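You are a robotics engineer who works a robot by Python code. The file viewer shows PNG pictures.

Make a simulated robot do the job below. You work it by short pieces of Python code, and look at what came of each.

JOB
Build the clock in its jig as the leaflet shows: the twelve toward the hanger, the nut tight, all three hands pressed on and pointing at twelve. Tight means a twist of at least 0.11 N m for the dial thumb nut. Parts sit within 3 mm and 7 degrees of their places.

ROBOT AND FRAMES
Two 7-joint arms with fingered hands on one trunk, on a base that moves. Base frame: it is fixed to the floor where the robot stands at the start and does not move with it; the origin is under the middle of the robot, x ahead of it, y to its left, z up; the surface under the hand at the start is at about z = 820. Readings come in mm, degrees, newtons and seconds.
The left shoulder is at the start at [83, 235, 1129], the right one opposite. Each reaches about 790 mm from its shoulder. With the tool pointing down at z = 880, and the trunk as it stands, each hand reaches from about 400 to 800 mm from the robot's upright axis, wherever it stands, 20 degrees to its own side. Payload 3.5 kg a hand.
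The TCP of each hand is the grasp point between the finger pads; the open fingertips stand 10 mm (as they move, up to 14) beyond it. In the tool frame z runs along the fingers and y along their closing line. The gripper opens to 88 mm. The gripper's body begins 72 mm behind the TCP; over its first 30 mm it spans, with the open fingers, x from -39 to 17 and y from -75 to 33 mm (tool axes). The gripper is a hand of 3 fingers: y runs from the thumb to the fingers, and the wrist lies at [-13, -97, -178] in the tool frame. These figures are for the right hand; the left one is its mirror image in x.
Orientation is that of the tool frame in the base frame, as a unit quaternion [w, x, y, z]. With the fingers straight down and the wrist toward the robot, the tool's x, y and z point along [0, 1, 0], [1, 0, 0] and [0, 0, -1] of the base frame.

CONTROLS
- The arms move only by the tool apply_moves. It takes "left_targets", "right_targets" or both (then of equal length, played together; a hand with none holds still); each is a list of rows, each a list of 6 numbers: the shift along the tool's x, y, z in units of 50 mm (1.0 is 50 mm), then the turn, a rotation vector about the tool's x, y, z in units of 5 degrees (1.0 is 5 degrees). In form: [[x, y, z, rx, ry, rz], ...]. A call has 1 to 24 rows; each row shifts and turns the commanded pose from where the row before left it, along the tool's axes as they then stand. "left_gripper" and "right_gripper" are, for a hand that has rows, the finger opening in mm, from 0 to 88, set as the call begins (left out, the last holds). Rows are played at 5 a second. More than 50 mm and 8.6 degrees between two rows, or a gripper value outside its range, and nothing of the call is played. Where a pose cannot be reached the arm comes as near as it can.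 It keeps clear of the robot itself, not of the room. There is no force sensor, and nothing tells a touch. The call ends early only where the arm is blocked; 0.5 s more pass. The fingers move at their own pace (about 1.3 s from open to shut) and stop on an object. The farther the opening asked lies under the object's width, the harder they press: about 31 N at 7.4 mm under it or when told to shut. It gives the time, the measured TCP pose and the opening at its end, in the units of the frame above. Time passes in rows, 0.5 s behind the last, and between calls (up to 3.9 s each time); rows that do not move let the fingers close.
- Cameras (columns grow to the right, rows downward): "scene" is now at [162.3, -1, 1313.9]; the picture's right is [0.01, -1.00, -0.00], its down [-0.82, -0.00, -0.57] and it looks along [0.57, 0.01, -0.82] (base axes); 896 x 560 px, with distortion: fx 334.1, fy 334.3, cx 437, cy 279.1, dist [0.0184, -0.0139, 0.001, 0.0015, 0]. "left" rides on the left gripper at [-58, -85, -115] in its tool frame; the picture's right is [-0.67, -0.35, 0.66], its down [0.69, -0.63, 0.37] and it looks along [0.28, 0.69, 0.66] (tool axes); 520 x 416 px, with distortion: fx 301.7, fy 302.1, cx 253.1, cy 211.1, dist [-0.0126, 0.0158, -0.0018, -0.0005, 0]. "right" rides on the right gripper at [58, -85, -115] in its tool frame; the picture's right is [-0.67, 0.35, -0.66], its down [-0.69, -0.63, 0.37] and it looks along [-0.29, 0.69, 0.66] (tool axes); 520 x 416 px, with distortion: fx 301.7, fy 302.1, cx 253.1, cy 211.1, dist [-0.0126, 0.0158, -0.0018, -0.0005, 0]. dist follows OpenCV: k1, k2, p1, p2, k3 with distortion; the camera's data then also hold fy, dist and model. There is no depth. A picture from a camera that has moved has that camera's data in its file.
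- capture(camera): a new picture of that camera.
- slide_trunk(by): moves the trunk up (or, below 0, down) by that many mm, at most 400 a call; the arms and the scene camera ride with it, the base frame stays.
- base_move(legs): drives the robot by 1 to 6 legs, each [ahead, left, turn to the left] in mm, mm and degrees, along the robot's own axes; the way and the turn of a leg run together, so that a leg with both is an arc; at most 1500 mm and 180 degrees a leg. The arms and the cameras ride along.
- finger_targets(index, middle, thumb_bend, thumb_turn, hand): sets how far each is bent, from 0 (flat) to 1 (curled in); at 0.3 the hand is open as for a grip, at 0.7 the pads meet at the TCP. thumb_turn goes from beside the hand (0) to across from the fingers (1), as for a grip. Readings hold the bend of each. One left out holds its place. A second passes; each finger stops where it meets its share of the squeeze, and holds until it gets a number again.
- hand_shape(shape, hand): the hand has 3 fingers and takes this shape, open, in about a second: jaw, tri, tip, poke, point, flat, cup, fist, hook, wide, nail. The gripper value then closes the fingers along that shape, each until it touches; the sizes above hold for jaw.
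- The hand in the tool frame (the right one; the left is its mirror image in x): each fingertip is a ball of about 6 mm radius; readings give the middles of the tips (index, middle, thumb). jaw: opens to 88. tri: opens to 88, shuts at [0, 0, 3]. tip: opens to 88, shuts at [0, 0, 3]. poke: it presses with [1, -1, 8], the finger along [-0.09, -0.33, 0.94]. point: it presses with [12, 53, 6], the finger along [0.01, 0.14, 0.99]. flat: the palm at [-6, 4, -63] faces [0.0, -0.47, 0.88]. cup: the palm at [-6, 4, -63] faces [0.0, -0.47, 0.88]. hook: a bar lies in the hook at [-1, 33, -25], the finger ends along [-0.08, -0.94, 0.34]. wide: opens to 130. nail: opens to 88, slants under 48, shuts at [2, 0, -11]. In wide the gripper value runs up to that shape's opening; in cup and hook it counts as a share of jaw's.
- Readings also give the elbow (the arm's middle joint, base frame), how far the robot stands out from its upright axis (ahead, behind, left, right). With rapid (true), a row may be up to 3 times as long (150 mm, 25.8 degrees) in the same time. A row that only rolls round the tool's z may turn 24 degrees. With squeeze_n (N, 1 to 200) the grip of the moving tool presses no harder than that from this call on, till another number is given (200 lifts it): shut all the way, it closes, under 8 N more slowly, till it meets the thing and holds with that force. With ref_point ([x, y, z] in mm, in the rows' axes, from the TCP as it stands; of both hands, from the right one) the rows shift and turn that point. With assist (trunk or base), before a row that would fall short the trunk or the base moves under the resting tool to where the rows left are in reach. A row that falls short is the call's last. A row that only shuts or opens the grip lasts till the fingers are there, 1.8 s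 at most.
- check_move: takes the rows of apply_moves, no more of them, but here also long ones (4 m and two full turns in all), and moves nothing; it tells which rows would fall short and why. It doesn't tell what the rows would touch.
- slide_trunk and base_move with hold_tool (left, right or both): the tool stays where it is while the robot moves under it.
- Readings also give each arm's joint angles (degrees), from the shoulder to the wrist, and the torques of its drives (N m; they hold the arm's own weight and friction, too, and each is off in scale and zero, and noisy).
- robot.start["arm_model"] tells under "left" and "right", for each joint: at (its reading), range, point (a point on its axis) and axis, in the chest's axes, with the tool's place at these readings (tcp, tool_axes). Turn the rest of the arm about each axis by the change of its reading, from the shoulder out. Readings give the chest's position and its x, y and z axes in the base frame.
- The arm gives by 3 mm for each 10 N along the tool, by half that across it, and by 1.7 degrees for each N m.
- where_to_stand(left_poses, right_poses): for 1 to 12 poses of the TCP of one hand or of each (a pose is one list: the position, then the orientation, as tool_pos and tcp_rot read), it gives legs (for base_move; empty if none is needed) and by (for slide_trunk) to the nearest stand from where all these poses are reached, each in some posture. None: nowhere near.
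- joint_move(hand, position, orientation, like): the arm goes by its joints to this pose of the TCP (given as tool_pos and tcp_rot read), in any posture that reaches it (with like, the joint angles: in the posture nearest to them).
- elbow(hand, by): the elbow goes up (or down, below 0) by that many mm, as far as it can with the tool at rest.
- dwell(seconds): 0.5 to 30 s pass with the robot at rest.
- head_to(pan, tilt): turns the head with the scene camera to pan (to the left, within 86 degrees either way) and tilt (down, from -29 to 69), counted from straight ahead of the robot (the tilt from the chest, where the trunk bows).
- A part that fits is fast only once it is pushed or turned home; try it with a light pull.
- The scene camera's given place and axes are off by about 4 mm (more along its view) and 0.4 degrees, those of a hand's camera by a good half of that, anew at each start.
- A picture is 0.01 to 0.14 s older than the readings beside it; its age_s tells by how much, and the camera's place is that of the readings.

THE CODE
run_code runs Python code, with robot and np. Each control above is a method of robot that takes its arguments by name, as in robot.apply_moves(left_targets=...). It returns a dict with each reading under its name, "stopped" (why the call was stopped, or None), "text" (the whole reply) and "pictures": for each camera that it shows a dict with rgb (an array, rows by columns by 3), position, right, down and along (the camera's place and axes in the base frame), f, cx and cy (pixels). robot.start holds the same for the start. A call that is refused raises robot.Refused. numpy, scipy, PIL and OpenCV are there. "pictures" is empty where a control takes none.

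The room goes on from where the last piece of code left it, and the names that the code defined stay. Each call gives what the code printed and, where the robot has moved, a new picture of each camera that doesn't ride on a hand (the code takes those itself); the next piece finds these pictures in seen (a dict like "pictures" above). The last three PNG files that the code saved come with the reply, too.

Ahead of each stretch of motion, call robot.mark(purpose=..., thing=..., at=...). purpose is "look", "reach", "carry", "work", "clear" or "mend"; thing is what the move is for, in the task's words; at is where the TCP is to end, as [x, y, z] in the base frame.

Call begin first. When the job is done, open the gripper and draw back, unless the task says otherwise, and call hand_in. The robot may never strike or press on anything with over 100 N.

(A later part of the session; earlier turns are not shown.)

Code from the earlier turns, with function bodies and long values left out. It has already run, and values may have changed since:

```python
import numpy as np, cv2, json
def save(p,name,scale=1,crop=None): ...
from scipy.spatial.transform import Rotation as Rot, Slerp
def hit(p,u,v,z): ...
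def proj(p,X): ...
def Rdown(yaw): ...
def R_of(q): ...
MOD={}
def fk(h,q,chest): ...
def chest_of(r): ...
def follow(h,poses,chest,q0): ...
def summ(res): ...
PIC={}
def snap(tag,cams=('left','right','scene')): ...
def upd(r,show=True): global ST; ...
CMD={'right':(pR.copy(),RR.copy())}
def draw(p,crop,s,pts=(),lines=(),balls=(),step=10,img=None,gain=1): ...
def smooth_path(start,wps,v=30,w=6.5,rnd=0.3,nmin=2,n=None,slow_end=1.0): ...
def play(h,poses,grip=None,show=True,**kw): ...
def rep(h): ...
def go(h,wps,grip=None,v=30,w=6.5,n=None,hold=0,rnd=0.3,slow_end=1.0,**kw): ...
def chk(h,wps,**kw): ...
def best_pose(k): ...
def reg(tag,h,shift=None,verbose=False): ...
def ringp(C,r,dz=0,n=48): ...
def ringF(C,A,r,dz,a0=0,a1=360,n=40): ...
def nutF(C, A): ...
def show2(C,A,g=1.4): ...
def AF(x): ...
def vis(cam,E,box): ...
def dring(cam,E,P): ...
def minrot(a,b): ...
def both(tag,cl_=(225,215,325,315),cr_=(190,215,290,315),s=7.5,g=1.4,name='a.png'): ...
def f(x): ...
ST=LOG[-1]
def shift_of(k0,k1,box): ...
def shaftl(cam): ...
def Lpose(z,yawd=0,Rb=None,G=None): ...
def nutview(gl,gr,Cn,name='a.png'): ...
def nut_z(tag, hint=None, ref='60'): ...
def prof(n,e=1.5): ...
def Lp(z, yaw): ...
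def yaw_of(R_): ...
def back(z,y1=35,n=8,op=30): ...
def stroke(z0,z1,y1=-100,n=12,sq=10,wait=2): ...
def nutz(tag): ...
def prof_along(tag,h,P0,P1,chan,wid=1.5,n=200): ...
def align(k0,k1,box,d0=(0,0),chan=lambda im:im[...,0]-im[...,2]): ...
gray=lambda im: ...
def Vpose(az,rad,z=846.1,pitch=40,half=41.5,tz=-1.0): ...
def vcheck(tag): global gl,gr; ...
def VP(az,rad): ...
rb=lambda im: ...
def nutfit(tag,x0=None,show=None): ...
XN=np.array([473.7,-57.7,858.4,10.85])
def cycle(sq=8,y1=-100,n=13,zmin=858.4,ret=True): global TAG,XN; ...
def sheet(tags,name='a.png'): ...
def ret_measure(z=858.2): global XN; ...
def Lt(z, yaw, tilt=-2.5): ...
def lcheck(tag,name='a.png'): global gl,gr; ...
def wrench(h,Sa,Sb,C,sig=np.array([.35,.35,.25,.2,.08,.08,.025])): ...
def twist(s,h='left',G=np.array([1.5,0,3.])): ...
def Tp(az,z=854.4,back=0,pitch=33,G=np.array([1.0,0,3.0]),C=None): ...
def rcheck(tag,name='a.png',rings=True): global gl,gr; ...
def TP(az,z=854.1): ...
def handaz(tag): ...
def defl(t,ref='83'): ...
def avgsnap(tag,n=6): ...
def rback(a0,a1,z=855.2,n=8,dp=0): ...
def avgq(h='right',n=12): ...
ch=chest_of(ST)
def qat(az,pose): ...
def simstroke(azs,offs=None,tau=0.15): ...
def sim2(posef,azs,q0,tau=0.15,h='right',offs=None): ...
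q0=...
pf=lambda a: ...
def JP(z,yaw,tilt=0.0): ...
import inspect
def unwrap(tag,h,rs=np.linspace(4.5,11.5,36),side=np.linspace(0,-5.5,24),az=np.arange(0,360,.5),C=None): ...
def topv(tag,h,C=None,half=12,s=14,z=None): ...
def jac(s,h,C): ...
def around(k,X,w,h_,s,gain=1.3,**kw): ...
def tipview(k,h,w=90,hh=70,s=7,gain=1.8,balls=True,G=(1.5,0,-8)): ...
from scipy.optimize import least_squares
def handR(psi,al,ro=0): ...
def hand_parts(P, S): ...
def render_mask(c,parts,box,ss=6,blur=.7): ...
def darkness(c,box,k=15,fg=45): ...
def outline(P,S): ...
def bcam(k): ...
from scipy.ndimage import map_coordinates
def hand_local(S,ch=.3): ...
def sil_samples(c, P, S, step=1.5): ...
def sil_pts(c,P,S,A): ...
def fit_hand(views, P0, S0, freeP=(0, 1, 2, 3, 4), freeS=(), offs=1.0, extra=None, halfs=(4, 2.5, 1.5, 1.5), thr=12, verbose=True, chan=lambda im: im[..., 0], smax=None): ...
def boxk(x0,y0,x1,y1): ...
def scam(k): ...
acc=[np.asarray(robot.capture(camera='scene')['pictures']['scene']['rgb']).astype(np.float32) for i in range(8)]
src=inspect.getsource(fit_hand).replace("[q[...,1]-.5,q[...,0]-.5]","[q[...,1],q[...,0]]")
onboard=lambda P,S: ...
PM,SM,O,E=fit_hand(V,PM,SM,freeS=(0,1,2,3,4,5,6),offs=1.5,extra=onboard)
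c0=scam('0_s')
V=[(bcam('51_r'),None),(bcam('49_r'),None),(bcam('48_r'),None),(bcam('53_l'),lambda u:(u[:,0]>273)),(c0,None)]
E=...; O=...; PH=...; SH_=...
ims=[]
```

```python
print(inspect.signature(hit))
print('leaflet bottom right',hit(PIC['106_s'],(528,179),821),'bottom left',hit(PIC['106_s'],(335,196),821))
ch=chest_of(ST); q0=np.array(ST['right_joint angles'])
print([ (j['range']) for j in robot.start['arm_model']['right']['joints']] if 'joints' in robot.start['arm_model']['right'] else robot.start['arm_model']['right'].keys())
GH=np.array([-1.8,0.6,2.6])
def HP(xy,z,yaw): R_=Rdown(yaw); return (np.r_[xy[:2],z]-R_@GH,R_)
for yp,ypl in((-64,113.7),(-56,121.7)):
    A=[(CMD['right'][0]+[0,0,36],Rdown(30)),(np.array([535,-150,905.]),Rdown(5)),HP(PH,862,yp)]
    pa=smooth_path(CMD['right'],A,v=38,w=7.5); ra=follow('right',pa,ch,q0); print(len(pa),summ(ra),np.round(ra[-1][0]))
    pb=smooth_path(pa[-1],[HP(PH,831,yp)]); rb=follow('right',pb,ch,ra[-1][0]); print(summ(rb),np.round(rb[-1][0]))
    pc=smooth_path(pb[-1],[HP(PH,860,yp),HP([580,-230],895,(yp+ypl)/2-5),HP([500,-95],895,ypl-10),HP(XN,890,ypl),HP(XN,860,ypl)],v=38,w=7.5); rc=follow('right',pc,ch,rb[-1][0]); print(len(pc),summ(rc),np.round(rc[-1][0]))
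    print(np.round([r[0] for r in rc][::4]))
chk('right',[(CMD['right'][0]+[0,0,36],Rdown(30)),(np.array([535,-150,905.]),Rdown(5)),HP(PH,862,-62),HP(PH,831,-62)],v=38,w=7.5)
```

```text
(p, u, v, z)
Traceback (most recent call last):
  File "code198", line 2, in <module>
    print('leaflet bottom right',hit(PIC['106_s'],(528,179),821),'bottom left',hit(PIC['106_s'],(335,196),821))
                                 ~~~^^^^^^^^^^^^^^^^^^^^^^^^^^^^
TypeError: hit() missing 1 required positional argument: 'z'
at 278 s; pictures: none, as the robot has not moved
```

```python
print('leaflet bottom right',hit(PIC['106_s'],528,179,821),'bottom left',hit(PIC['106_s'],335,196,821))
ch=chest_of(ST); q0=np.array(ST['right_joint angles'])
GH=np.array([-1.8,0.6,2.6])
def HP(xy,z,yaw): R_=Rdown(yaw); return (np.r_[xy[:2],z]-R_@GH,R_)
for yp,ypl in((-64,113.7),(-56,121.7)):
    A=[(CMD['right'][0]+[0,0,36],Rdown(30)),(np.array([535,-150,905.]),Rdown(5)),HP(PH,862,yp)]
    pa=smooth_path(CMD['right'],A,v=38,w=7.5); ra=follow('right',pa,ch,q0); print(len(pa),summ(ra),np.round(ra[-1][0]))
    pb=smooth_path(pa[-1],[HP(PH,831,yp)]); rb=follow('right',pb,ch,ra[-1][0]); print(summ(rb),np.round(rb[-1][0]))
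    pc=smooth_path(pb[-1],[HP(PH,860,yp),HP([580,-230],895,(yp+ypl)/2-5),HP([500,-95],895,ypl-10),HP(XN,890,ypl),HP(XN,860,ypl)],v=38,w=7.5); rc=follow('right',pc,ch,rb[-1][0]); print(len(pc),summ(rc),np.round(rc[-1][0]))
    print(np.round([r[0] for r in rc][::4]))
chk('right',[(CMD['right'][0]+[0,0,36],Rdown(30)),(np.array([535,-150,905.]),Rdown(5)),HP(PH,862,-62),HP(PH,831,-62)],v=38,w=7.5)
```

```text
leaflet bottom right [747.17 -10.34 821.  ] bottom left [580.05 385.12 821.  ]
Traceback (most recent call last):
  File "code199", line 7, in <module>
    pa=smooth_path(CMD['right'],A,v=38,w=7.5); ra=follow('right',pa,ch,q0); print(len(pa),summ(ra),np.round(ra[-1][0]))
                                                  ~~~~~~^^^^^^^^^^^^^^^^^^
  File "code7", line 5, in follow
    q,e,mg,sv,P=ik(h,np.array(p,float),R,chest,q,40 if i==0 else 18,0.4); res.append((q,e,mg,sv,P[3]))
                ~~^^^^^^^^^^^^^^^^^^^^^^^^^^^^^^^^^^^^^^^^^^^^^^^^^^^^^^
  File "code6", line 22, in ik
    J=jac(pp,P,A); Ji=J.T@np.linalg.inv(J@J.T+1e-3*np.eye(6))
  File "code186", line 3, in jac
    p_,R_,P_,A_=fk(h,s[h+'_joint angles'],chest_of(s)); C=p_+R_@C
                       ~^~~~~~~~~~~~~~~~
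numpy._core._exceptions._UFuncNoLoopError: ufunc 'add' did not contain a loop with signature matching types (dtype('float64'), dtype('<U13')) -> None
at 278 s; pictures: none, as the robot has not moved
```

```python
def jac(p,P,A): return np.vstack([np.cross(A,p-P).T/200,A.T])
print(MOD['right']['rg'].T)
for yp,ypl in((-64,113.7),(-56,121.7)):
    A=[(CMD['right'][0]+[0,0,36],Rdown(30)),(np.array([535,-150,905.]),Rdown(5)),HP(PH,862,yp)]
    pa=smooth_path(CMD['right'],A,v=38,w=7.5); ra=follow('right',pa,ch,q0); print(len(pa),summ(ra),np.round(ra[-1][0]))
    pb=smooth_path(pa[-1],[HP(PH,831,yp)]); rb=follow('right',pb,ch,ra[-1][0]); print(summ(rb),np.round(rb[-1][0]))
    pc=smooth_path(pb[-1],[HP(PH,860,yp),HP([580,-230],895,(yp+ypl)/2-5),HP([500,-95],895,ypl-10),HP(XN,890,ypl),HP(XN,860,ypl)],v=38,w=7.5); rc=follow('right',pc,ch,rb[-1][0]); print(len(pc),summ(rc),np.round(rc[-1][0]))
    print(np.round([r[0] for r in rc][::4]))
chk('right',[(CMD['right'][0]+[0,0,36],Rdown(30)),(np.array([535,-150,905.]),Rdown(5)),HP(PH,862,-62),HP(PH,831,-62)],v=38,w=7.5)
chk('right',[(CMD['right'][0]+[0,0,36],Rdown(30)),(np.array([535,-150,905.]),Rdown(5)),HP(PH,862,-62),HP(PH,831,-62),HP(PH,860,-62),HP([580,-230],895,20),HP([500,-95],895,104),HP(XN,890,116),HP(XN,860,116)],v=38,w=7.5)
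```

```text
[[ -66.  -23. -147.    2. -164. -164. -172.]
 [ 170.  147.  147.  144.  164.  164.  172.]]
18 (e0 m23 s0.39 z971) [  70.   65.  -63.   72.   85. -108.  138.]
(e0 m34 s0.42 z1074) [  68.   63.  -65.   70.   82. -103.  137.]
31 (e0 m33 s0.32 z998) [ 54.  50. -35.  89. 127. -99. -30.]
[[  69.   64.  -64.   70.   83. -105.  137.]
 [  66.   73.  -62.   87.   78.  -96.  121.]
 [  61.   79.  -56.   97.   74.  -80.   96.]
 [  57.   82.  -52.  101.   78.  -64.   66.]
 [  55.   82.  -49.  102.   92.  -56.   31.]
 [  52.   76.  -42.   99.  110.  -63.    0.]
 [  52.   63.  -32.   93.  122.  -84.  -17.]
 [  57.   52.  -35.   91.  130. -100.  -26.]]
16 (e0 m23 s0.39 z971) [  65.   66.  -56.   76.   79. -105.  129.]
(e0 m42 s0.44 z1061) [  62.   64.  -57.   73.   75. -101.  129.]
31 (e0 m28 s0.33 z1004) [  57.   49.  -37.   86.  132. -104.  -35.]
[[  63.   65.  -55.   74.   76. -103.  129.]
 [  60.   73.  -53.   88.   74.  -92.  111.]
 [  55.   79.  -50.   97.   73.  -75.   85.]
 [  53.   82.  -47.  100.   82.  -61.   52.]
 [  51.   80.  -43.   98.  100.  -58.   17.]
 [  49.   71.  -33.   95.  115.  -73.   -8.]
 [  51.   59.  -28.   89.  126.  -95.  -22.]
 [  59.   51.  -36.   87.  135. -106.  -32.]]
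18 rows; every row is in reach
right fingertips at the last pose, as now bent (base frame): [[651.0, -338.0, 830.0], [639.0, -346.0, 830.0], [632.0, -310.0, 831.0]]
47 rows; every row is in reach
right fingertips at the last pose, as now bent (base frame): [[457.0, -46.0, 859.0], [470.0, -39.0, 859.0], [476.0, -75.0, 860.0]]
at 278 s; pictures: scene
```

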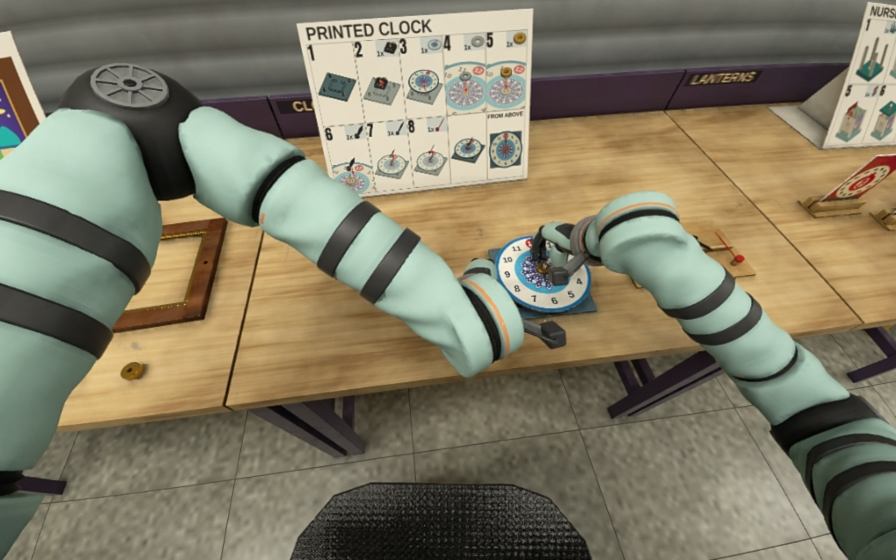

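```python
T=HP(PH,853,-62)
robot.mark(purpose='reach',thing='hour hand',at=[float(a) for a in T[0]])
p0=CMD['right'][0]
ps=[(p0+[0,0,1.],Rdown(30)),(p0+[0,0,6.],Rdown(30))]
ps+=smooth_path(ps[-1],[(p0+[0,0,38],Rdown(30)),(np.array([535,-150,905.]),Rdown(5)),HP([630,-312],878,-56),T],v=38,w=7.5,rnd=0.45)
print(len(ps),[np.round(p[0]).tolist() for p in ps[:8]])
play('right',ps,grip=34)
avgsnap('107',6); snap('107',('scene',))
c=bcam('107_r'); g=reg('107','left'); print(g['D'])
u=proj(c,np.vstack(hand_parts(PH,SH_))); m=((u.min(0)+u.max(0))/2).astype(int)
save(np.hstack([draw(c,(m[0]-75,m[1]-60,m[0]+75,m[1]+60),6,lines=outline(PH,SH_),gain=1.5,img=c['avg']),draw(g,(300,50,450,170),6,lines=[ringp(XN,10.9)],img=PIC['107_l']['avg'])]),'a.png',1)
```

```text
19 [[474.0, -54.0, 862.0], [474.0, -54.0, 867.0], [474.0, -54.0, 877.0], [479.0, -61.0, 899.0], [494.0, -85.0, 901.0], [510.0, -110.0, 902.0], [526.0, -135.0, 904.0], [539.0, -157.0, 904.0]]
t 282.7 right tcp [ 637.4 -324.2  853.5] err [-2.43 -1.87 -2.1 ] rot err [ 0.06 -0.22 -0.09] w 33.6 
   tips [[5.6, 23.5, 4.4], [-9.4, 23.1, 2.4], [0.0, -23.9, 2.8]] bend [0.55, 0.55, 0.55, 1.0] 
   q [48.7, 46.0, -13.6, 73.8, 57.2, -127.1, 125.2] tq [12.59, 8.79, 4.08, 3.2, -0.31, -0.14, 0.06] elbow [317.4, -351.2, 977.2]
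[471.87 -56.19 847.41  -0.07   0.02  23.5 ]
at 283 s; pictures: scene, a.png
```

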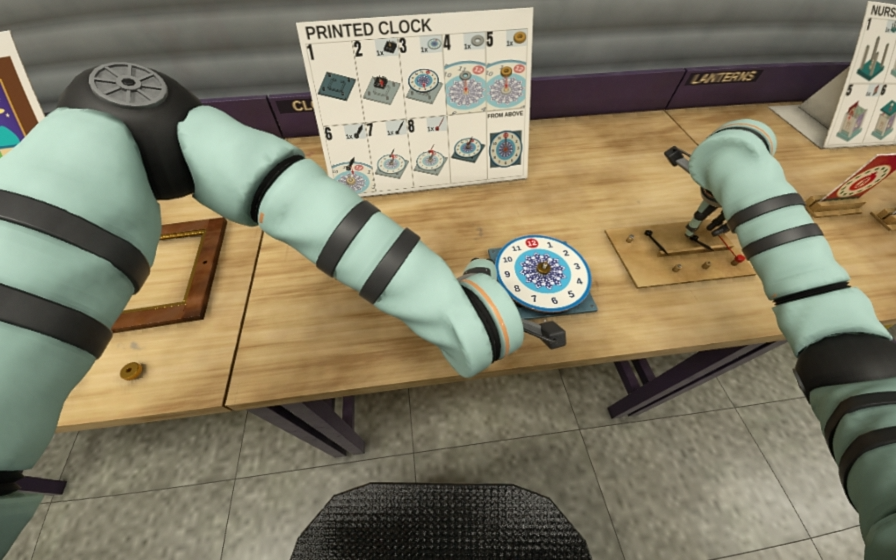

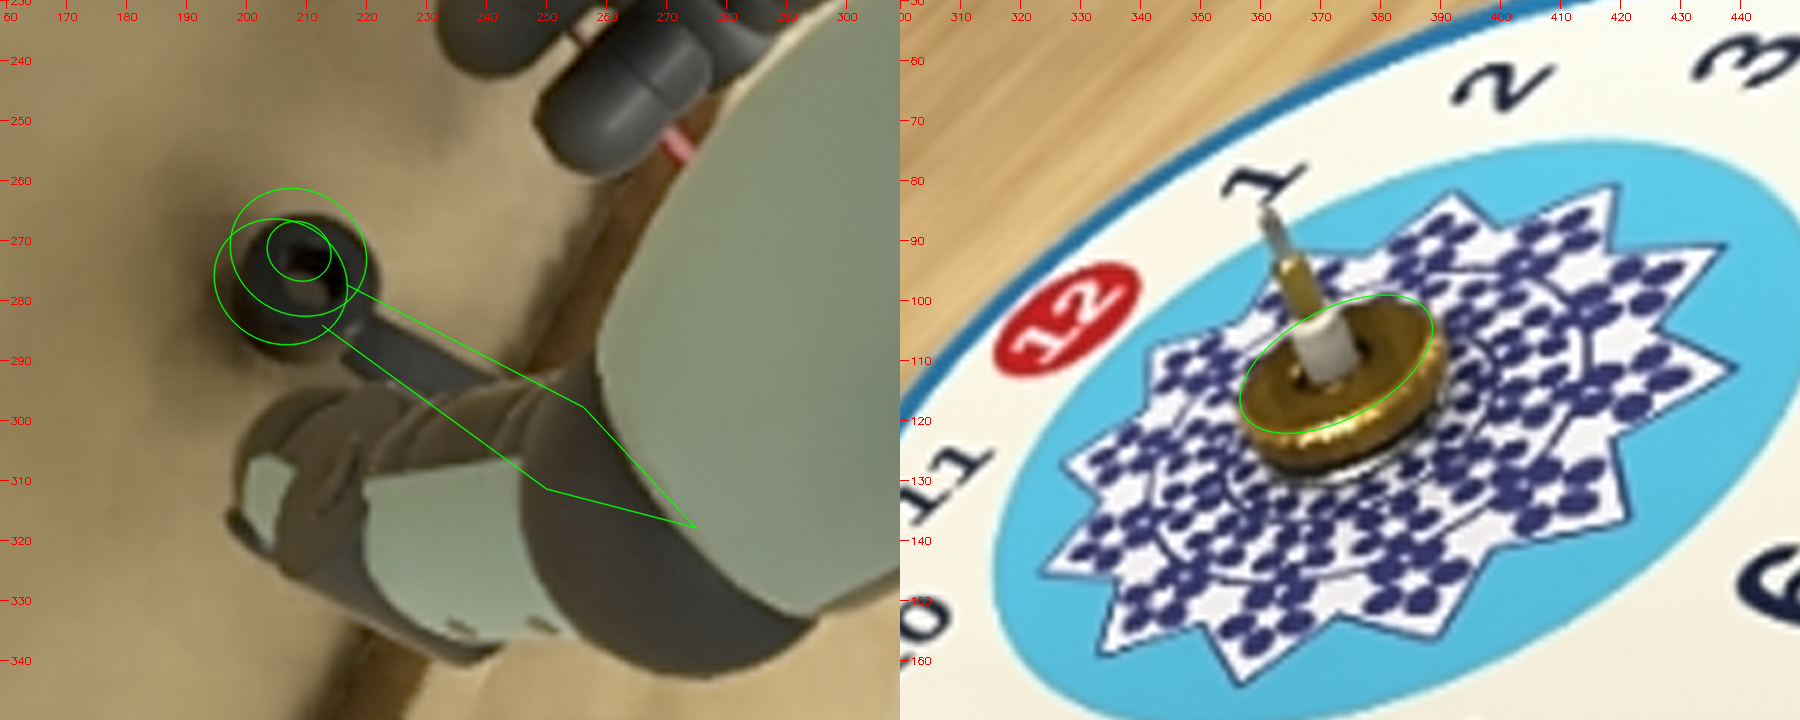

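```python
c=bcam('107_r')
P1=PH.copy(); P1[2]=826.8
# coarse shift from the hub's middle in the picture
X=hit(c,210.3,277.5,829.6); print(X); P1[:2]=X[:2]-handR(*PH[3:6])[:2,2]*3
keep=lambda u:(u[:,1]<292)&(u[:,0]<240)
P1,_,_,E=fit_hand([(c,keep)],P1,SH_,freeP=(0,1,3),offs=0,thr=8,halfs=(3,2,1.5))
c0=scam('0_s'); c0['cx']+=3.3; c0['cy']-=1.2
V=[(c,keep),(bcam('51_r'),None),(bcam('49_r'),None),(bcam('48_r'),None),(bcam('53_l'),lambda u:(u[:,0]>273)),(c0,None)]
P2=PH.copy(); P2[:4]=(PH[:4]+P1[:4])/2
P2,S2,O,E2=fit_hand(V,P2,SH_,freeS=(0,1,2,3,4,5),offs=2,thr=8,extra=lambda P,S:[onboard(P,S),(S[3]-.69*S[5])*.3,(S[5]-44)*.1],halfs=(4,2.5,1.5,1.5))
P1=np.r_[P1[:3],P2[3:]]
P1,_,_,E=fit_hand([(c,keep)],P1,S2,freeP=(0,1),offs=0,thr=8,halfs=(2,1.5))
m=proj(c,P1[:3]).astype(int); im=draw(c,(m[0]-30,m[1]-25,m[0]+50,m[1]+35),14,lines=outline(P1,S2),gain=2,img=c['avg'])
for q in E[0][1]: cv2.circle(im,tuple(int(a) for a in (q-m+[30,25])*14),2,(255,0,0),-1)
save(im,'a.png',1)
pt,Rt=best_pose('107_r'); print(pt,pt-CMD['right'][0],Rt.T@(P1[:3]+handR(*P1[3:6])[:,2]*4-pt))
```

```text
[ 637.08 -324.66  829.6 ]
P [ 635.99 -324.64  826.8  -153.74   20.86    0.  ] S [ 6.41  6.16  2.47 30.83  4.65 45.2   1.3   3.  ] O [0. 0.] 
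  sd [0.06 0.06 0.38] n [57] mad 0.1
P [ 636.62 -322.94  828.5  -153.95   20.97    0.  ] S [ 6.35  6.17  2.59 31.88  4.6  45.38  1.3   3.  ] O [ 1.05  0.54  0.09 -0.27 -0.32 -0.93  1.75  0.13  0.92 -0.71 -0.13 -0.34] 
  sd [1.06 0.68 0.99 0.6  0.38 0.05 0.09 0.13 1.22 0.15 1.02] n [57, 76, 78, 77, 33, 31] mad 0.1
P [ 636.   -324.62  826.8  -153.95   20.97    0.  ] S [ 6.35  6.17  2.59 31.88  4.6  45.38  1.3   3.  ] O [0. 0.] 
  sd [0.06 0.06] n [56] mad 0.19
[ 636.83 -324.05  853.49] [-3.   -1.73 -2.11] [ 0.35  0.16 22.95]
at 283 s; pictures: a.png
```

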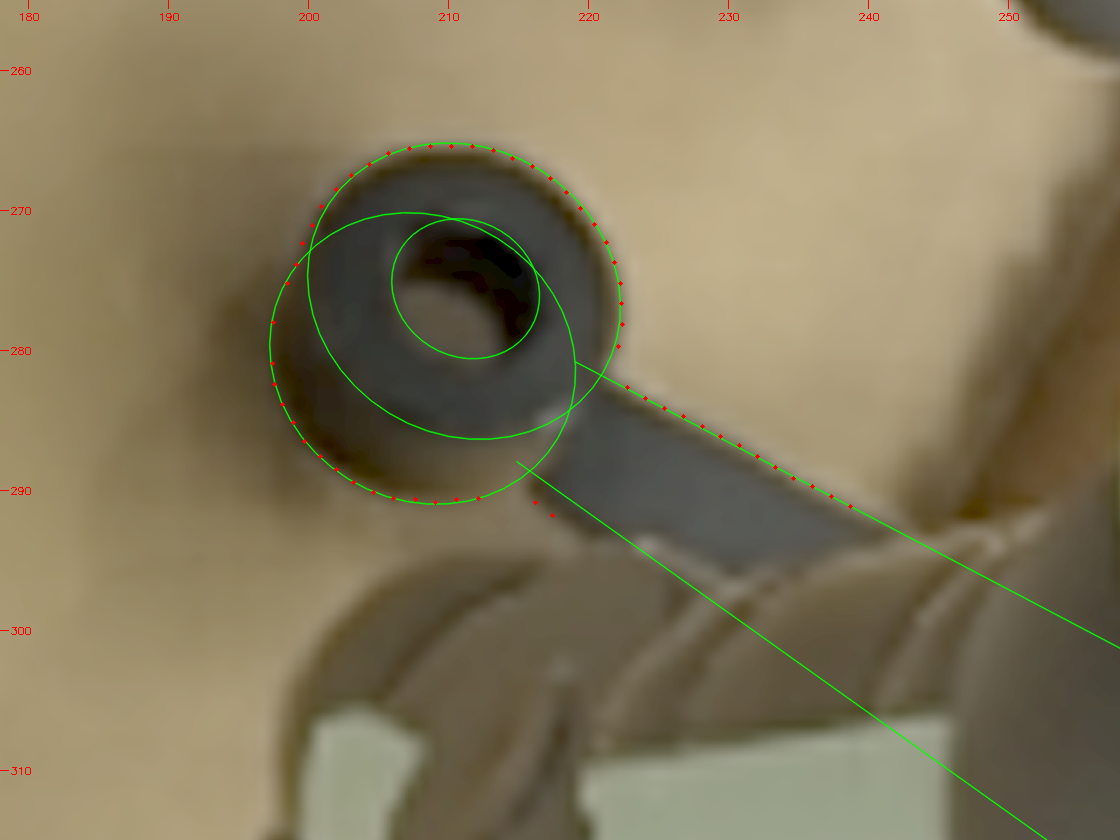

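```python
SH_=S2.copy(); PH=np.array([636.1,-324.2,827.2,-153.9,21,0.])
OFFB=np.array([-2.7,-1.8,-2.1])
def RT(yaw,tx=0,ty=0): return Rdown(yaw)@Rot.from_rotvec(np.radians([tx,ty,0])).as_matrix()
def pickpose(P,ztcp,yaw,tx=4,ty=-2,g=(-1.8,1.1,2.7),zh=4):
    C=P[:3]+handR(*P[3:6])[:,2]*zh; R_=RT(yaw,tx,ty); p=C-R_@np.array(g); p[2]=ztcp; return (p-OFFB,R_)
T=pickpose(PH,834.7,-64)
robot.mark(purpose='reach',thing='hour hand',at=[float(a) for a in T[0]+OFFB])
S_free=ST
go('right',[T],grip=23,v=6,w=3,slow_end=1.3)
def pcheck(tag,P,S,name='a.png',fit=True,freeP=(0,1),keep=None,crop=(195,225,275,300)):
    avgsnap(tag,5); c=bcam(tag+'_r'); pt,Rt=best_pose(tag+'_r'); tl=[pt+Rt@np.array(t) for t in ST['right_fingertips']]
    if fit: P,_,_,E=fit_hand([(c,keep)],P,S,freeP=freeP,offs=0,thr=10,halfs=(2.5,1.5,1.5))
    Rh=handR(*P[3:6]); loc=[Rh.T@(t-P[:3]) for t in tl]
    print('off',pt-CMD['right'][0],'ball z',[float(t[2].round(1)) for t in tl],'in hub (rho,phi,zh)',[(float(np.hypot(*l[:2]).round(1)),int(np.degrees(np.arctan2(l[1],l[0]))),float(l[2].round(1))) for l in loc],'hub in tool',Rt.T@(P[:3]+Rh[:,2]*4-pt))
    a=draw(c,crop,11,lines=outline(P,S),balls=[(tl[0],5.8),(tl[1],5.8),(tl[2],7)],gain=2,img=c['avg'])
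    if fit:
        for q in E[0][1]: cv2.circle(a,tuple(int(x) for x in (q-crop[:2])*11),2,(255,0,0),-1)
    save(np.hstack([a,draw(c,crop,11,gain=2,img=c['avg'])]),name,1); return P
P1=pcheck('108',PH,SH_,keep=lambda u:u[:,1]<285)
```

```text
t 284.1 right tcp [ 638.8 -321.6  837.6] err [-2.59 -1.48  0.8 ] rot err [-0.21 -0.15  0.02] w 24.3 
   tips [[5.0, 16.8, 3.0], [-9.0, 16.8, 3.2], [0.2, -18.0, 1.8]] bend [0.6, 0.6, 0.59, 1.0] 
   q [51.1, 44.2, -13.6, 66.8, 58.0, -125.9, 123.7] tq [9.79, 7.16, 2.85, 1.81, 0.3, -0.06, -0.05] elbow [323.1, -338.9, 978.0]
P [ 636.37 -324.21  827.2  -153.9    21.      0.  ] S [ 6.35  6.17  2.59 31.88  4.6  45.38  1.3   3.  ] O [0. 0.] 
  sd [0.08 0.09] n [34] mad 0.12
off [-2.25 -1.48  0.75] ball z [833.3, 833.6, 836.9] in hub (rho,phi,zh) [(16.5, 110, 8.7), (17.1, 64, 4.0), (19.2, -90, 10.5)] hub in tool [-1.97  1.56  6.6 ]
at 284 s; pictures: scene, a.png
```

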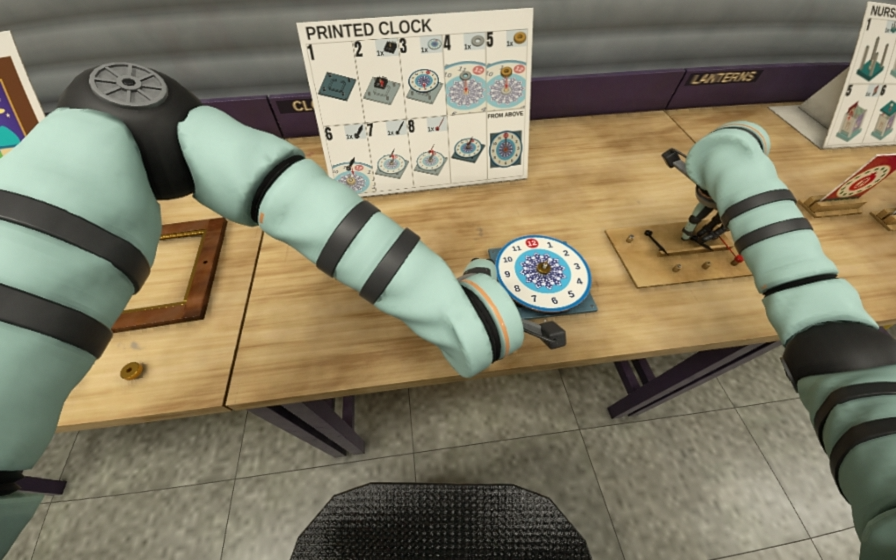

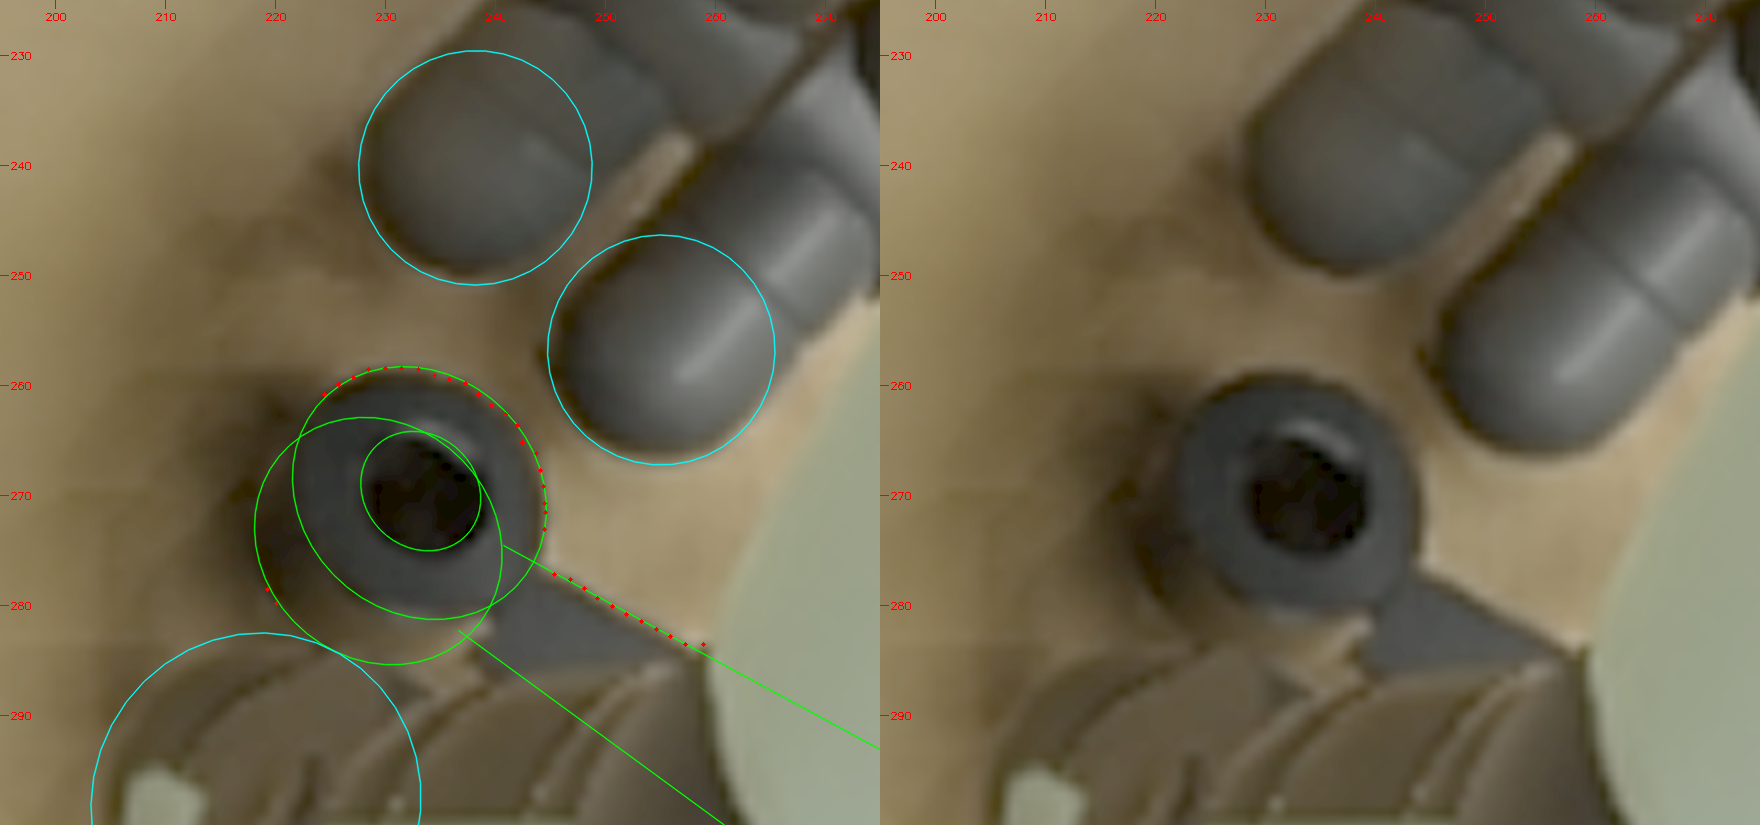

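```python
def cyl_near(l,r_,H,ch):
    rho=np.hypot(l[0],l[1]); e=np.array([l[0]/rho,l[1]/rho,0]); zc=np.clip(l[2],ch,H-ch); rc=min(rho,r_-ch); q=e*rc+[0,0,zc]; d=l-q; n=np.linalg.norm(d); return q+d/n*ch,d/n,n-ch
def gripsim(al,hb,delta=0,F=8,k=3.,r_=6.3,H=6.,ch=.4,T=8,c=1.2,ct=10,xh=-1.8,rad=(5.8,5.8,7.),xs=(5,-9,0),verbose=False,ask=1.3):
    # frame: x = tool x, y = tool y (mirrored z up); blade toward -x turned by delta; hb heights of the balls over the board
    Rh=handR(180+delta,al); ax=Rh[:,2]; P=np.array([0,0,(r_-ch)*np.sin(np.radians(al))]); P[:2]=np.array([xh,0])-ax[:2]*4
    n=len(hb); B=np.array([[xs[i],20. if i<n-1 else -20.,hb[i]] for i in range(n)]); share=[F/(n-1)]*(n-1)+[F]; lim=[]
    for i in range(n):
        sg=np.sign(B[i,1])
        while True:
            q,nn,d=cyl_near(Rh.T@(B[i]-P),r_,H,ch); f=k*max(0,rad[i]-d)*(Rh@nn)
            if f[1]*sg>=share[i] or B[i,1]*sg<1: break
            B[i,1]-=sg*.02
        lim.append(B[i,1]*sg-ask)
    dt=.02; log=[]
    for it in range(int(T/dt)):
        A=np.eye(6)*1e-4; w=np.zeros(6); zs=[]; nc=0
        for i in range(n):
            l=Rh.T@(B[i]-P); q,nn,d=cyl_near(l,r_,H,ch); zs.append(l[2]); nn=Rh@nn; f=k*max(0,rad[i]-d); rr=Rh@q; sg=np.sign(B[i,1])
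            if f*nn[1]*sg<share[i]*.8 and B[i,1]*sg>lim[i]: B[i,1]-=sg*3*dt
            if i==n-1: B[i,0]+=np.clip(f*nn[0]-1.3*(B[i,0]-xs[i]),-5,5)*dt/c*.5
            if f<=0: continue
            nc+=1; w+=np.r_[-f*nn,np.cross(rr,-f*nn)]; G=np.hstack([np.eye(3),-np.array([[0,-rr[2],rr[1]],[rr[2],0,-rr[0]],[-rr[1],rr[0],0]])])
            A+=G.T@(c*(np.eye(3)-np.outer(nn,nn))+c*.15*np.outer(nn,nn))@G; A[3:,3:]+=c*ct*np.outer(nn,nn)
        if nc<2: return 'LOST at %.1f'%(it*dt)
        w+=np.r_[0,0,-.015,np.cross(Rh@[10,0,2],[0,0,-.015])]
        v=np.linalg.solve(A,w); P=P+v[:3]*dt; Rh=Rot.from_rotvec(v[3:]*dt).as_matrix()@Rh
        if it in(0,int(1/dt),int(3/dt),int(T/dt)-1): log.append((np.round(zs,1).tolist(),round(float(np.degrees(np.arcsin(Rh[2,0]))),1)))
    return log,'x %.1f'%(P+Rh[:,2]*4)[0],'yaw %.0f'%(np.degrees(np.arctan2(Rh[1,0],Rh[0,0]))%360)
for al in(21,12.3,30):
    for hb in((7,7,8),(7.5,7.5,8.5),(6,6,7.5)):
        for dl in(0,-10): print(al,hb,dl,gripsim(al,hb,dl))
```

```text
21 (7, 7, 8) 0 LOST at 4.9
21 (7, 7, 8) -10 LOST at 4.6
21 (7.5, 7.5, 8.5) 0 LOST at 4.2
21 (7.5, 7.5, 8.5) -10 LOST at 4.0
21 (6, 6, 7.5) 0 ([([6.6, 1.6, 6.2], 20.8), ([7.5, 3.4, 5.4], 17.2), ([11.3, 5.0, 5.2], 28.4), ([11.8, 5.3, 5.0], 28.3)], 'x 0.8', 'yaw 177')
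21 (6, 6, 7.5) -10 LOST at 5.4
12.3 (7, 7, 8) 0 LOST at 4.0
12.3 (7, 7, 8) -10 LOST at 4.2
12.3 (7.5, 7.5, 8.5) 0 LOST at 3.6
12.3 (7.5, 7.5, 8.5) -10 LOST at 3.7
12.3 (6, 6, 7.5) 0 LOST at 5.5
12.3 (6, 6, 7.5) -10 LOST at 5.3
30 (7, 7, 8) 0 ([([7.9, 0.9, 6.3], 29.9), ([11.3, 3.3, 5.2], 37.3), ([11.7, 4.4, 4.9], 34.6), ([11.8, 5.0, 4.7], 32.0)], 'x 0.9', 'yaw 179')
30 (7, 7, 8) -10 LOST at 5.2
30 (7.5, 7.5, 8.5) 0 LOST at 5.9
30 (7.5, 7.5, 8.5) -10 LOST at 4.6
30 (6, 6, 7.5) 0 ([([7.0, 0.0, 5.8], 29.9), ([8.5, 2.3, 4.6], 27.4), ([11.5, 4.3, 4.7], 34.7), ([11.7, 4.8, 4.6], 32.2)], 'x 0.0', 'yaw 176')
30 (6, 6, 7.5) -10 LOST at 6.1
at 284 s; pictures: none, as the robot has not moved
```

```python
ch=chest_of(ST); q0=np.array(ST['right_joint angles']); print(ch[0],ST['right_elbow'])
GN=np.array([1.6,-1,-4.])
def NP(xy,z,yaw,tx=0,ty=0): R_=RT(yaw,tx,ty); return (np.r_[xy[:2],z]-R_@GN,R_)
for ypl in(150,170,190,204):
    yp=ypl-178
    W=[HP(PH,850,-64),NP(PH,850,yp),NP(PH,831,yp),NP(PH,860,yp),NP([580,-230],895,yp+70),NP([500,-95],895,ypl-25),NP(XN,890,ypl),NP(XN,860,ypl)]
    pc=smooth_path(CMD['right'],W,v=38,w=7.5); rc=follow('right',pc,ch,q0); q=rc[-1][0]; _,_,P_,_=fk('right',q,ch)
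    print(ypl,len(pc),summ(rc),np.round(q),'elbow',P_[3].round(),'wrist',P_[5].round(),P_[6].round())
    chk('right',W,v=38,w=7.5)
```

```text
[ -32.6  -15.3 1120.7] [323.1, -338.9, 978.0]
150 38 (e0 m12 s0.37 z941) [  69.   46.  -52.   73.  148. -118.  -56.] elbow [ 365. -300. 1038.] wrist [ 564.  -93. 1034.] [535. -76. 990.]
38 rows; every row is in reach
right fingertips at the last pose, as now bent (base frame): [[455.0, -53.0, 851.0], [462.0, -41.0, 851.0], [488.0, -66.0, 852.0]]
170 41 (e0 m1 s0.33 z941) [  78.   44.  -66.   67.  158. -126.  -71.] elbow [ 378. -271. 1068.] wrist [ 570.  -60. 1034.] [538. -54. 990.]
41 rows; every row is in reach
right fingertips at the last pose, as now bent (base frame): [[453.0, -59.0, 851.0], [456.0, -45.0, 851.0], [489.0, -60.0, 852.0]]
190 44 (e26 m1 s0.31 z941) [  86.   41.  -79.   64.  163. -131.  -86.] elbow [ 385. -243. 1093.] wrist [ 565.  -27. 1034.] [533. -33. 990.]
44 rows; right hand would fall short: row 20, 21 (row 20: joint 5 at its end (1 is at the shoulder); short by 13.0 mm and 7.0 degrees; another posture of the arm reaches the last pose; with assist the robot looks for a place from which the rows are in reach)
right fingertips at the last pose, as now bent (base frame): [[455.0, -66.0, 851.0], [453.0, -52.0, 851.0], [489.0, -55.0, 852.0]]
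204 46 (e35 m1 s0.29 z941) [  90.   39.  -87.   65.  163. -133.  -96.] elbow [ 387. -226. 1109.] wrist [ 555.   -5. 1034.] [526. -20. 990.]
46 rows; right hand would fall short: row 20, 21, 22 (row 20: joint 5 at its end (1 is at the shoulder); short by 27.0 mm and 14.0 degrees; another posture of the arm reaches the last pose; with assist the robot looks for a place from which the rows are in reach)
right fingertips at the last pose, as now bent (base frame): [[457.0, -69.0, 851.0], [451.0, -57.0, 851.0], [487.0, -51.0, 852.0]]
at 284 s; pictures: scene
```

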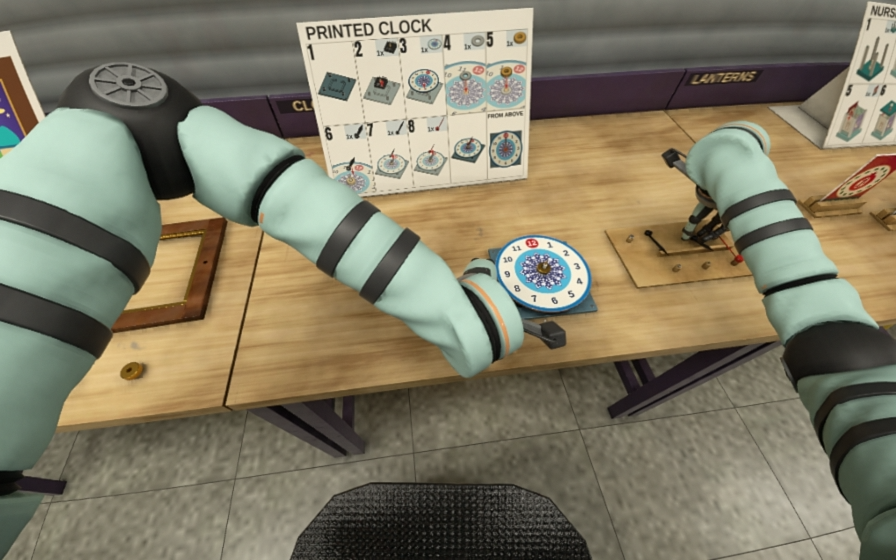

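```python
ims=[]
for k in ['38_r','39_r','40_r','41_r','49_r','50_r','52_r','53_r']:
    o=draw(PIC[k],(210,230,280,295),7,gain=1.6); cv2.putText(o,k+' %.1f'%PIC[k]['state']['t'],(30,50),0,.8,(255,0,0),2); ims.append(o)
    s=PIC[k]['state']; R_=R_of(s['right_tcp_rot']); print(k,(R_.T@[0,0,-1]).round(2))
save(np.vstack([np.hstack(ims[:4]),np.hstack(ims[4:])]),'a.png',1)
```

```text
38_r [ 0. -0.  1.]
39_r [0. 0. 1.]
40_r [ 0. -0.  1.]
41_r [ 0. -0.  1.]
49_r [-0. -0.  1.]
50_r [-0.  0.  1.]
52_r [-0.97  0.19  0.15]
53_r [-0.97  0.19  0.15]
at 284 s; pictures: a.png
```

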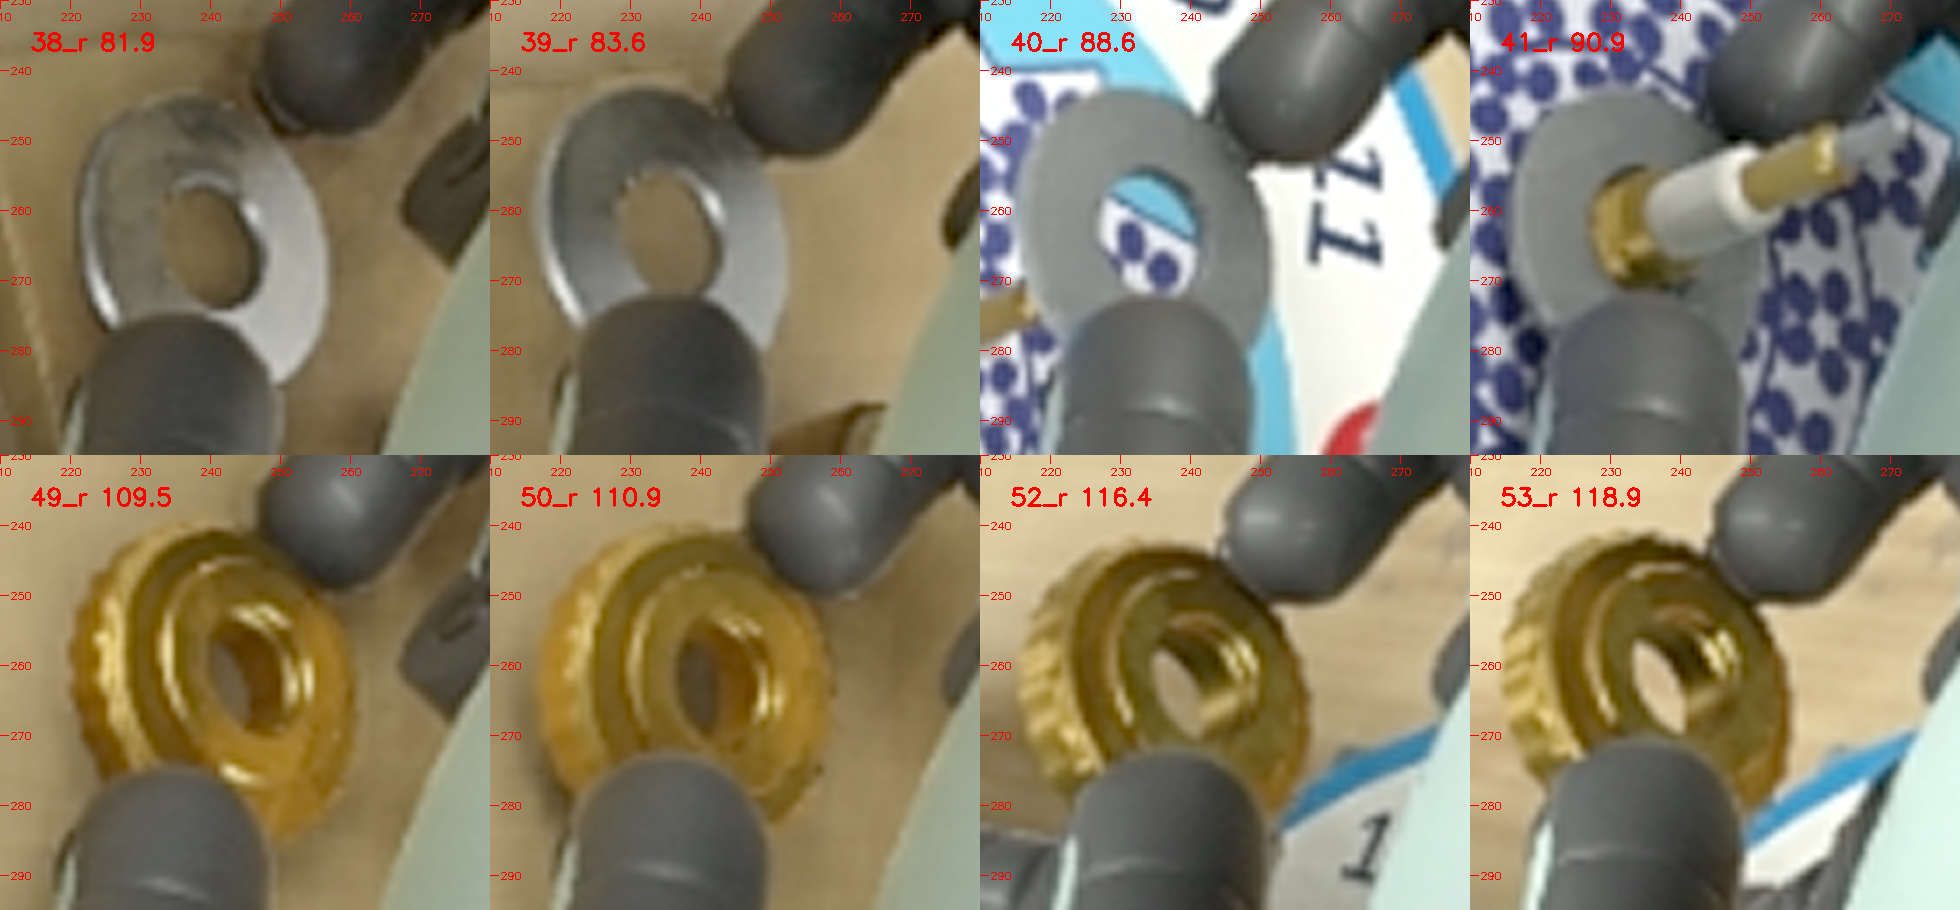

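```python
PH=np.array([636.5,-323.5,828.0,-153.9,21,0.])
GN=np.array([1.7,-1,-3.1])
def nailpose(P,znail,yaw,ty,zh=2.3,off=None):
    C=P[:3]+handR(*P[3:6])[:,2]*zh; R_=RT(yaw,0,ty); C[2]=znail; return (C-R_@GN-(OFFB if off is None else off),R_)
Tg=nailpose(PH,829.2,-64,-16); Th=(Tg[0]-Tg[1][:,2]*12+[0,0,22],Tg[1]); print(Tg[0],Th[0],Tg[1][:,2],handR(*PH[3:6])[:,2])
chk('right',[Th,Tg],v=10,w=5)
robot.mark(purpose='reach',thing='hour hand',at=[float(a) for a in Tg[0]+OFFB])
go('right',[(CMD['right'][0]+[0,0,10],CMD['right'][1]),Th],v=10,w=6)
r=robot.hand_shape(shape='nail',hand='right'); upd(r,False); rep('right')
```

```text
[ 638.14 -323.33  828.79] [ 641.11 -321.88  862.32] [-0.25 -0.12 -0.96] [0.32 0.16 0.93]
9 rows; every row is in reach
right fingertips at the last pose, as now bent (base frame): [[647.0, -339.0, 823.0], [635.0, -345.0, 827.0], [628.0, -309.0, 825.0]]
t 285.6 right tcp [ 639.4 -323.8  861.1] err [-1.71 -1.92 -1.22] rot err [-0.06 -0.2  -0.18] w 23.2 
   tips [[5.9, 18.3, 4.8], [-9.0, 16.8, 3.2], [0.2, -18.0, 1.8]] bend [0.59, 0.6, 0.59, 1.0] 
   q [61.2, 40.6, -17.2, 53.4, 56.9, -137.1, 121.0] tq [14.46, 7.58, 2.73, 3.8, -0.41, -0.21, 0.06] elbow [353.5, -299.1, 1005.1]
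t 286.5 right tcp [ 639.4 -324.1  860.9] err [-1.71 -2.22 -1.42] rot err [-0.03 -0.33 -0.2 ] w 85.8 
   tips [[0.1, 48.7, 1.9], [-7.1, -3.2, -37.0], [-0.1, -48.3, 1.5]] bend [0.31, 0.91, 0.31, 0.97] 
   q [61.1, 40.6, -17.2, 53.5, 56.9, -137.0, 121.0] tq [14.84, 7.99, 2.91, 3.43, -0.31, -0.2, 0.05] elbow [352.1, -300.5, 1004.4]
at 287 s; pictures: scene
```

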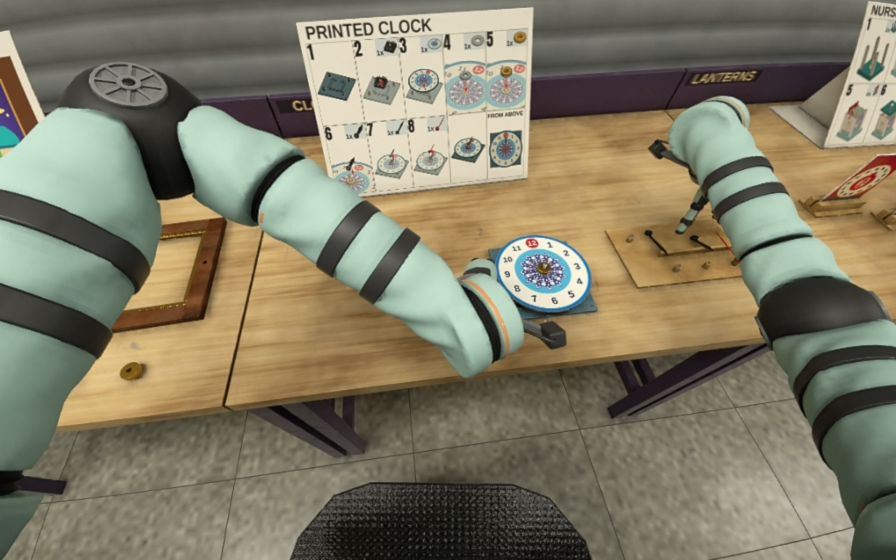

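```python
avgsnap('109',5); c=bcam('109_r')
P1,_,_,E=fit_hand([(c,None)],PH,SH_,freeP=(0,1,3),offs=0,thr=10,halfs=(3,2,1.5))
P3,_,O,E=fit_hand([(c,None),(bcam('107_r'),lambda u:(u[:,1]<292)&(u[:,0]<240)),(bcam('108_r'),lambda u:u[:,1]<285)],PH,SH_,freeP=(0,1,2,3,4),offs=.8,thr=10,halfs=(3,2,1.5))
m=proj(c,P1[:3]).astype(int); save(draw(c,(m[0]-30,m[1]-35,m[0]+80,m[1]+50),9,lines=outline(P1,SH_),gain=2,img=c['avg']),'b.png',1)
OFFB=np.array([-2.2,-1.9,-1.9])
Tg=nailpose(PH,829.3,-64,-16); p0=CMD['right'][0]; d=Tg[0]-p0
robot.mark(purpose='reach',thing='hour hand',at=[float(a) for a in Tg[0]+OFFB])
ps=[(p0+d*f,Tg[1]) for f in(.02,.06,.13,.24,.4,.58,.75,.88,.96,1)]
play('right',ps,grip=22)
def pcheck(tag,P,S,name='a.png',fit=True,freeP=(0,1),keep=None,crop=(200,225,280,300),thr=10):
    avgsnap(tag,5); c=bcam(tag+'_r'); pt,Rt=best_pose(tag+'_r'); tl=[pt+Rt@np.array(t) for t in ST['right_fingertips']]; tl=[tl[0],tl[2]]
    if fit: P,_,_,E=fit_hand([(c,keep)],P,S,freeP=freeP,offs=0,thr=thr,halfs=(2.5,1.5,1.5))
    Rh=handR(*P[3:6]); loc=[Rh.T@(t-P[:3]) for t in tl]
    print('off',pt-CMD['right'][0],'ball z',[float(t[2].round(1)) for t in tl],'balls in hub frame',np.round(loc,1).tolist(),'nail mid in hub frame',Rh.T@(pt+Rt@GN-P[:3]))
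    a=draw(c,crop,11,lines=outline(P,S),balls=[(tl[0],5.8),(tl[1],7)],gain=2,img=c['avg'])
    if fit:
        for q in E[0][1]: cv2.circle(a,tuple(int(x) for x in (q-crop[:2])*11),2,(255,0,0),-1)
    save(np.hstack([a,draw(c,crop,11,gain=2,img=c['avg'])]),name,1); return P
P1=pcheck('110',PH,SH_,keep=lambda u:u[:,1]<278)
```

```text
P [ 636.   -323.29  828.   -154.58   21.      0.  ] S [ 6.35  6.17  2.59 31.88  4.6  45.38  1.3   3.  ] O [0. 0.] 
  sd [0.06 0.06 0.33] n [73] mad 0.21
P [ 636.39 -322.49  829.28 -154.29   21.52    0.  ] S [ 6.35  6.17  2.59 31.88  4.6  45.38  1.3   3.  ] O [-0.37  0.26  0.73  0.18 -0.1  -0.56] 
  sd [0.33 0.41 0.53 0.77 1.44] n [73, 54, 34] mad 0.1
t 290.4 right tcp [ 636.5 -324.1  827.1] err [-1.14 -0.87 -1.59] rot err [-0.03 -0.33 -0.2 ] w 22.6 
   tips [[2.3, 17.0, -11.0], [-8.2, -2.9, -38.8], [2.2, -17.1, -11.4]] bend [0.71, 0.93, 0.5, 1.0] 
   q [59.0, 39.9, -19.4, 51.9, 54.1, -130.6, 119.6] tq [14.33, 7.77, 2.87, 3.32, -0.37, -0.19, 0.03] elbow [345.7, -300.9, 993.4]
P [ 636.17 -323.65  828.   -153.9    21.      0.  ] S [ 6.35  6.17  2.59 31.88  4.6  45.38  1.3   3.  ] O [0. 0.] 
  sd [0.07 0.07] n [39] mad 0.1
off [-1.68 -1.41 -1.21] ball z [837.5, 837.8] balls in hub frame [[-0.8, 17.8, 10.5], [-0.9, -16.3, 10.8]] nail mid in hub frame [-1.02 -0.19  2.53]
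at 290 s; pictures: scene, b.png, a.png
```

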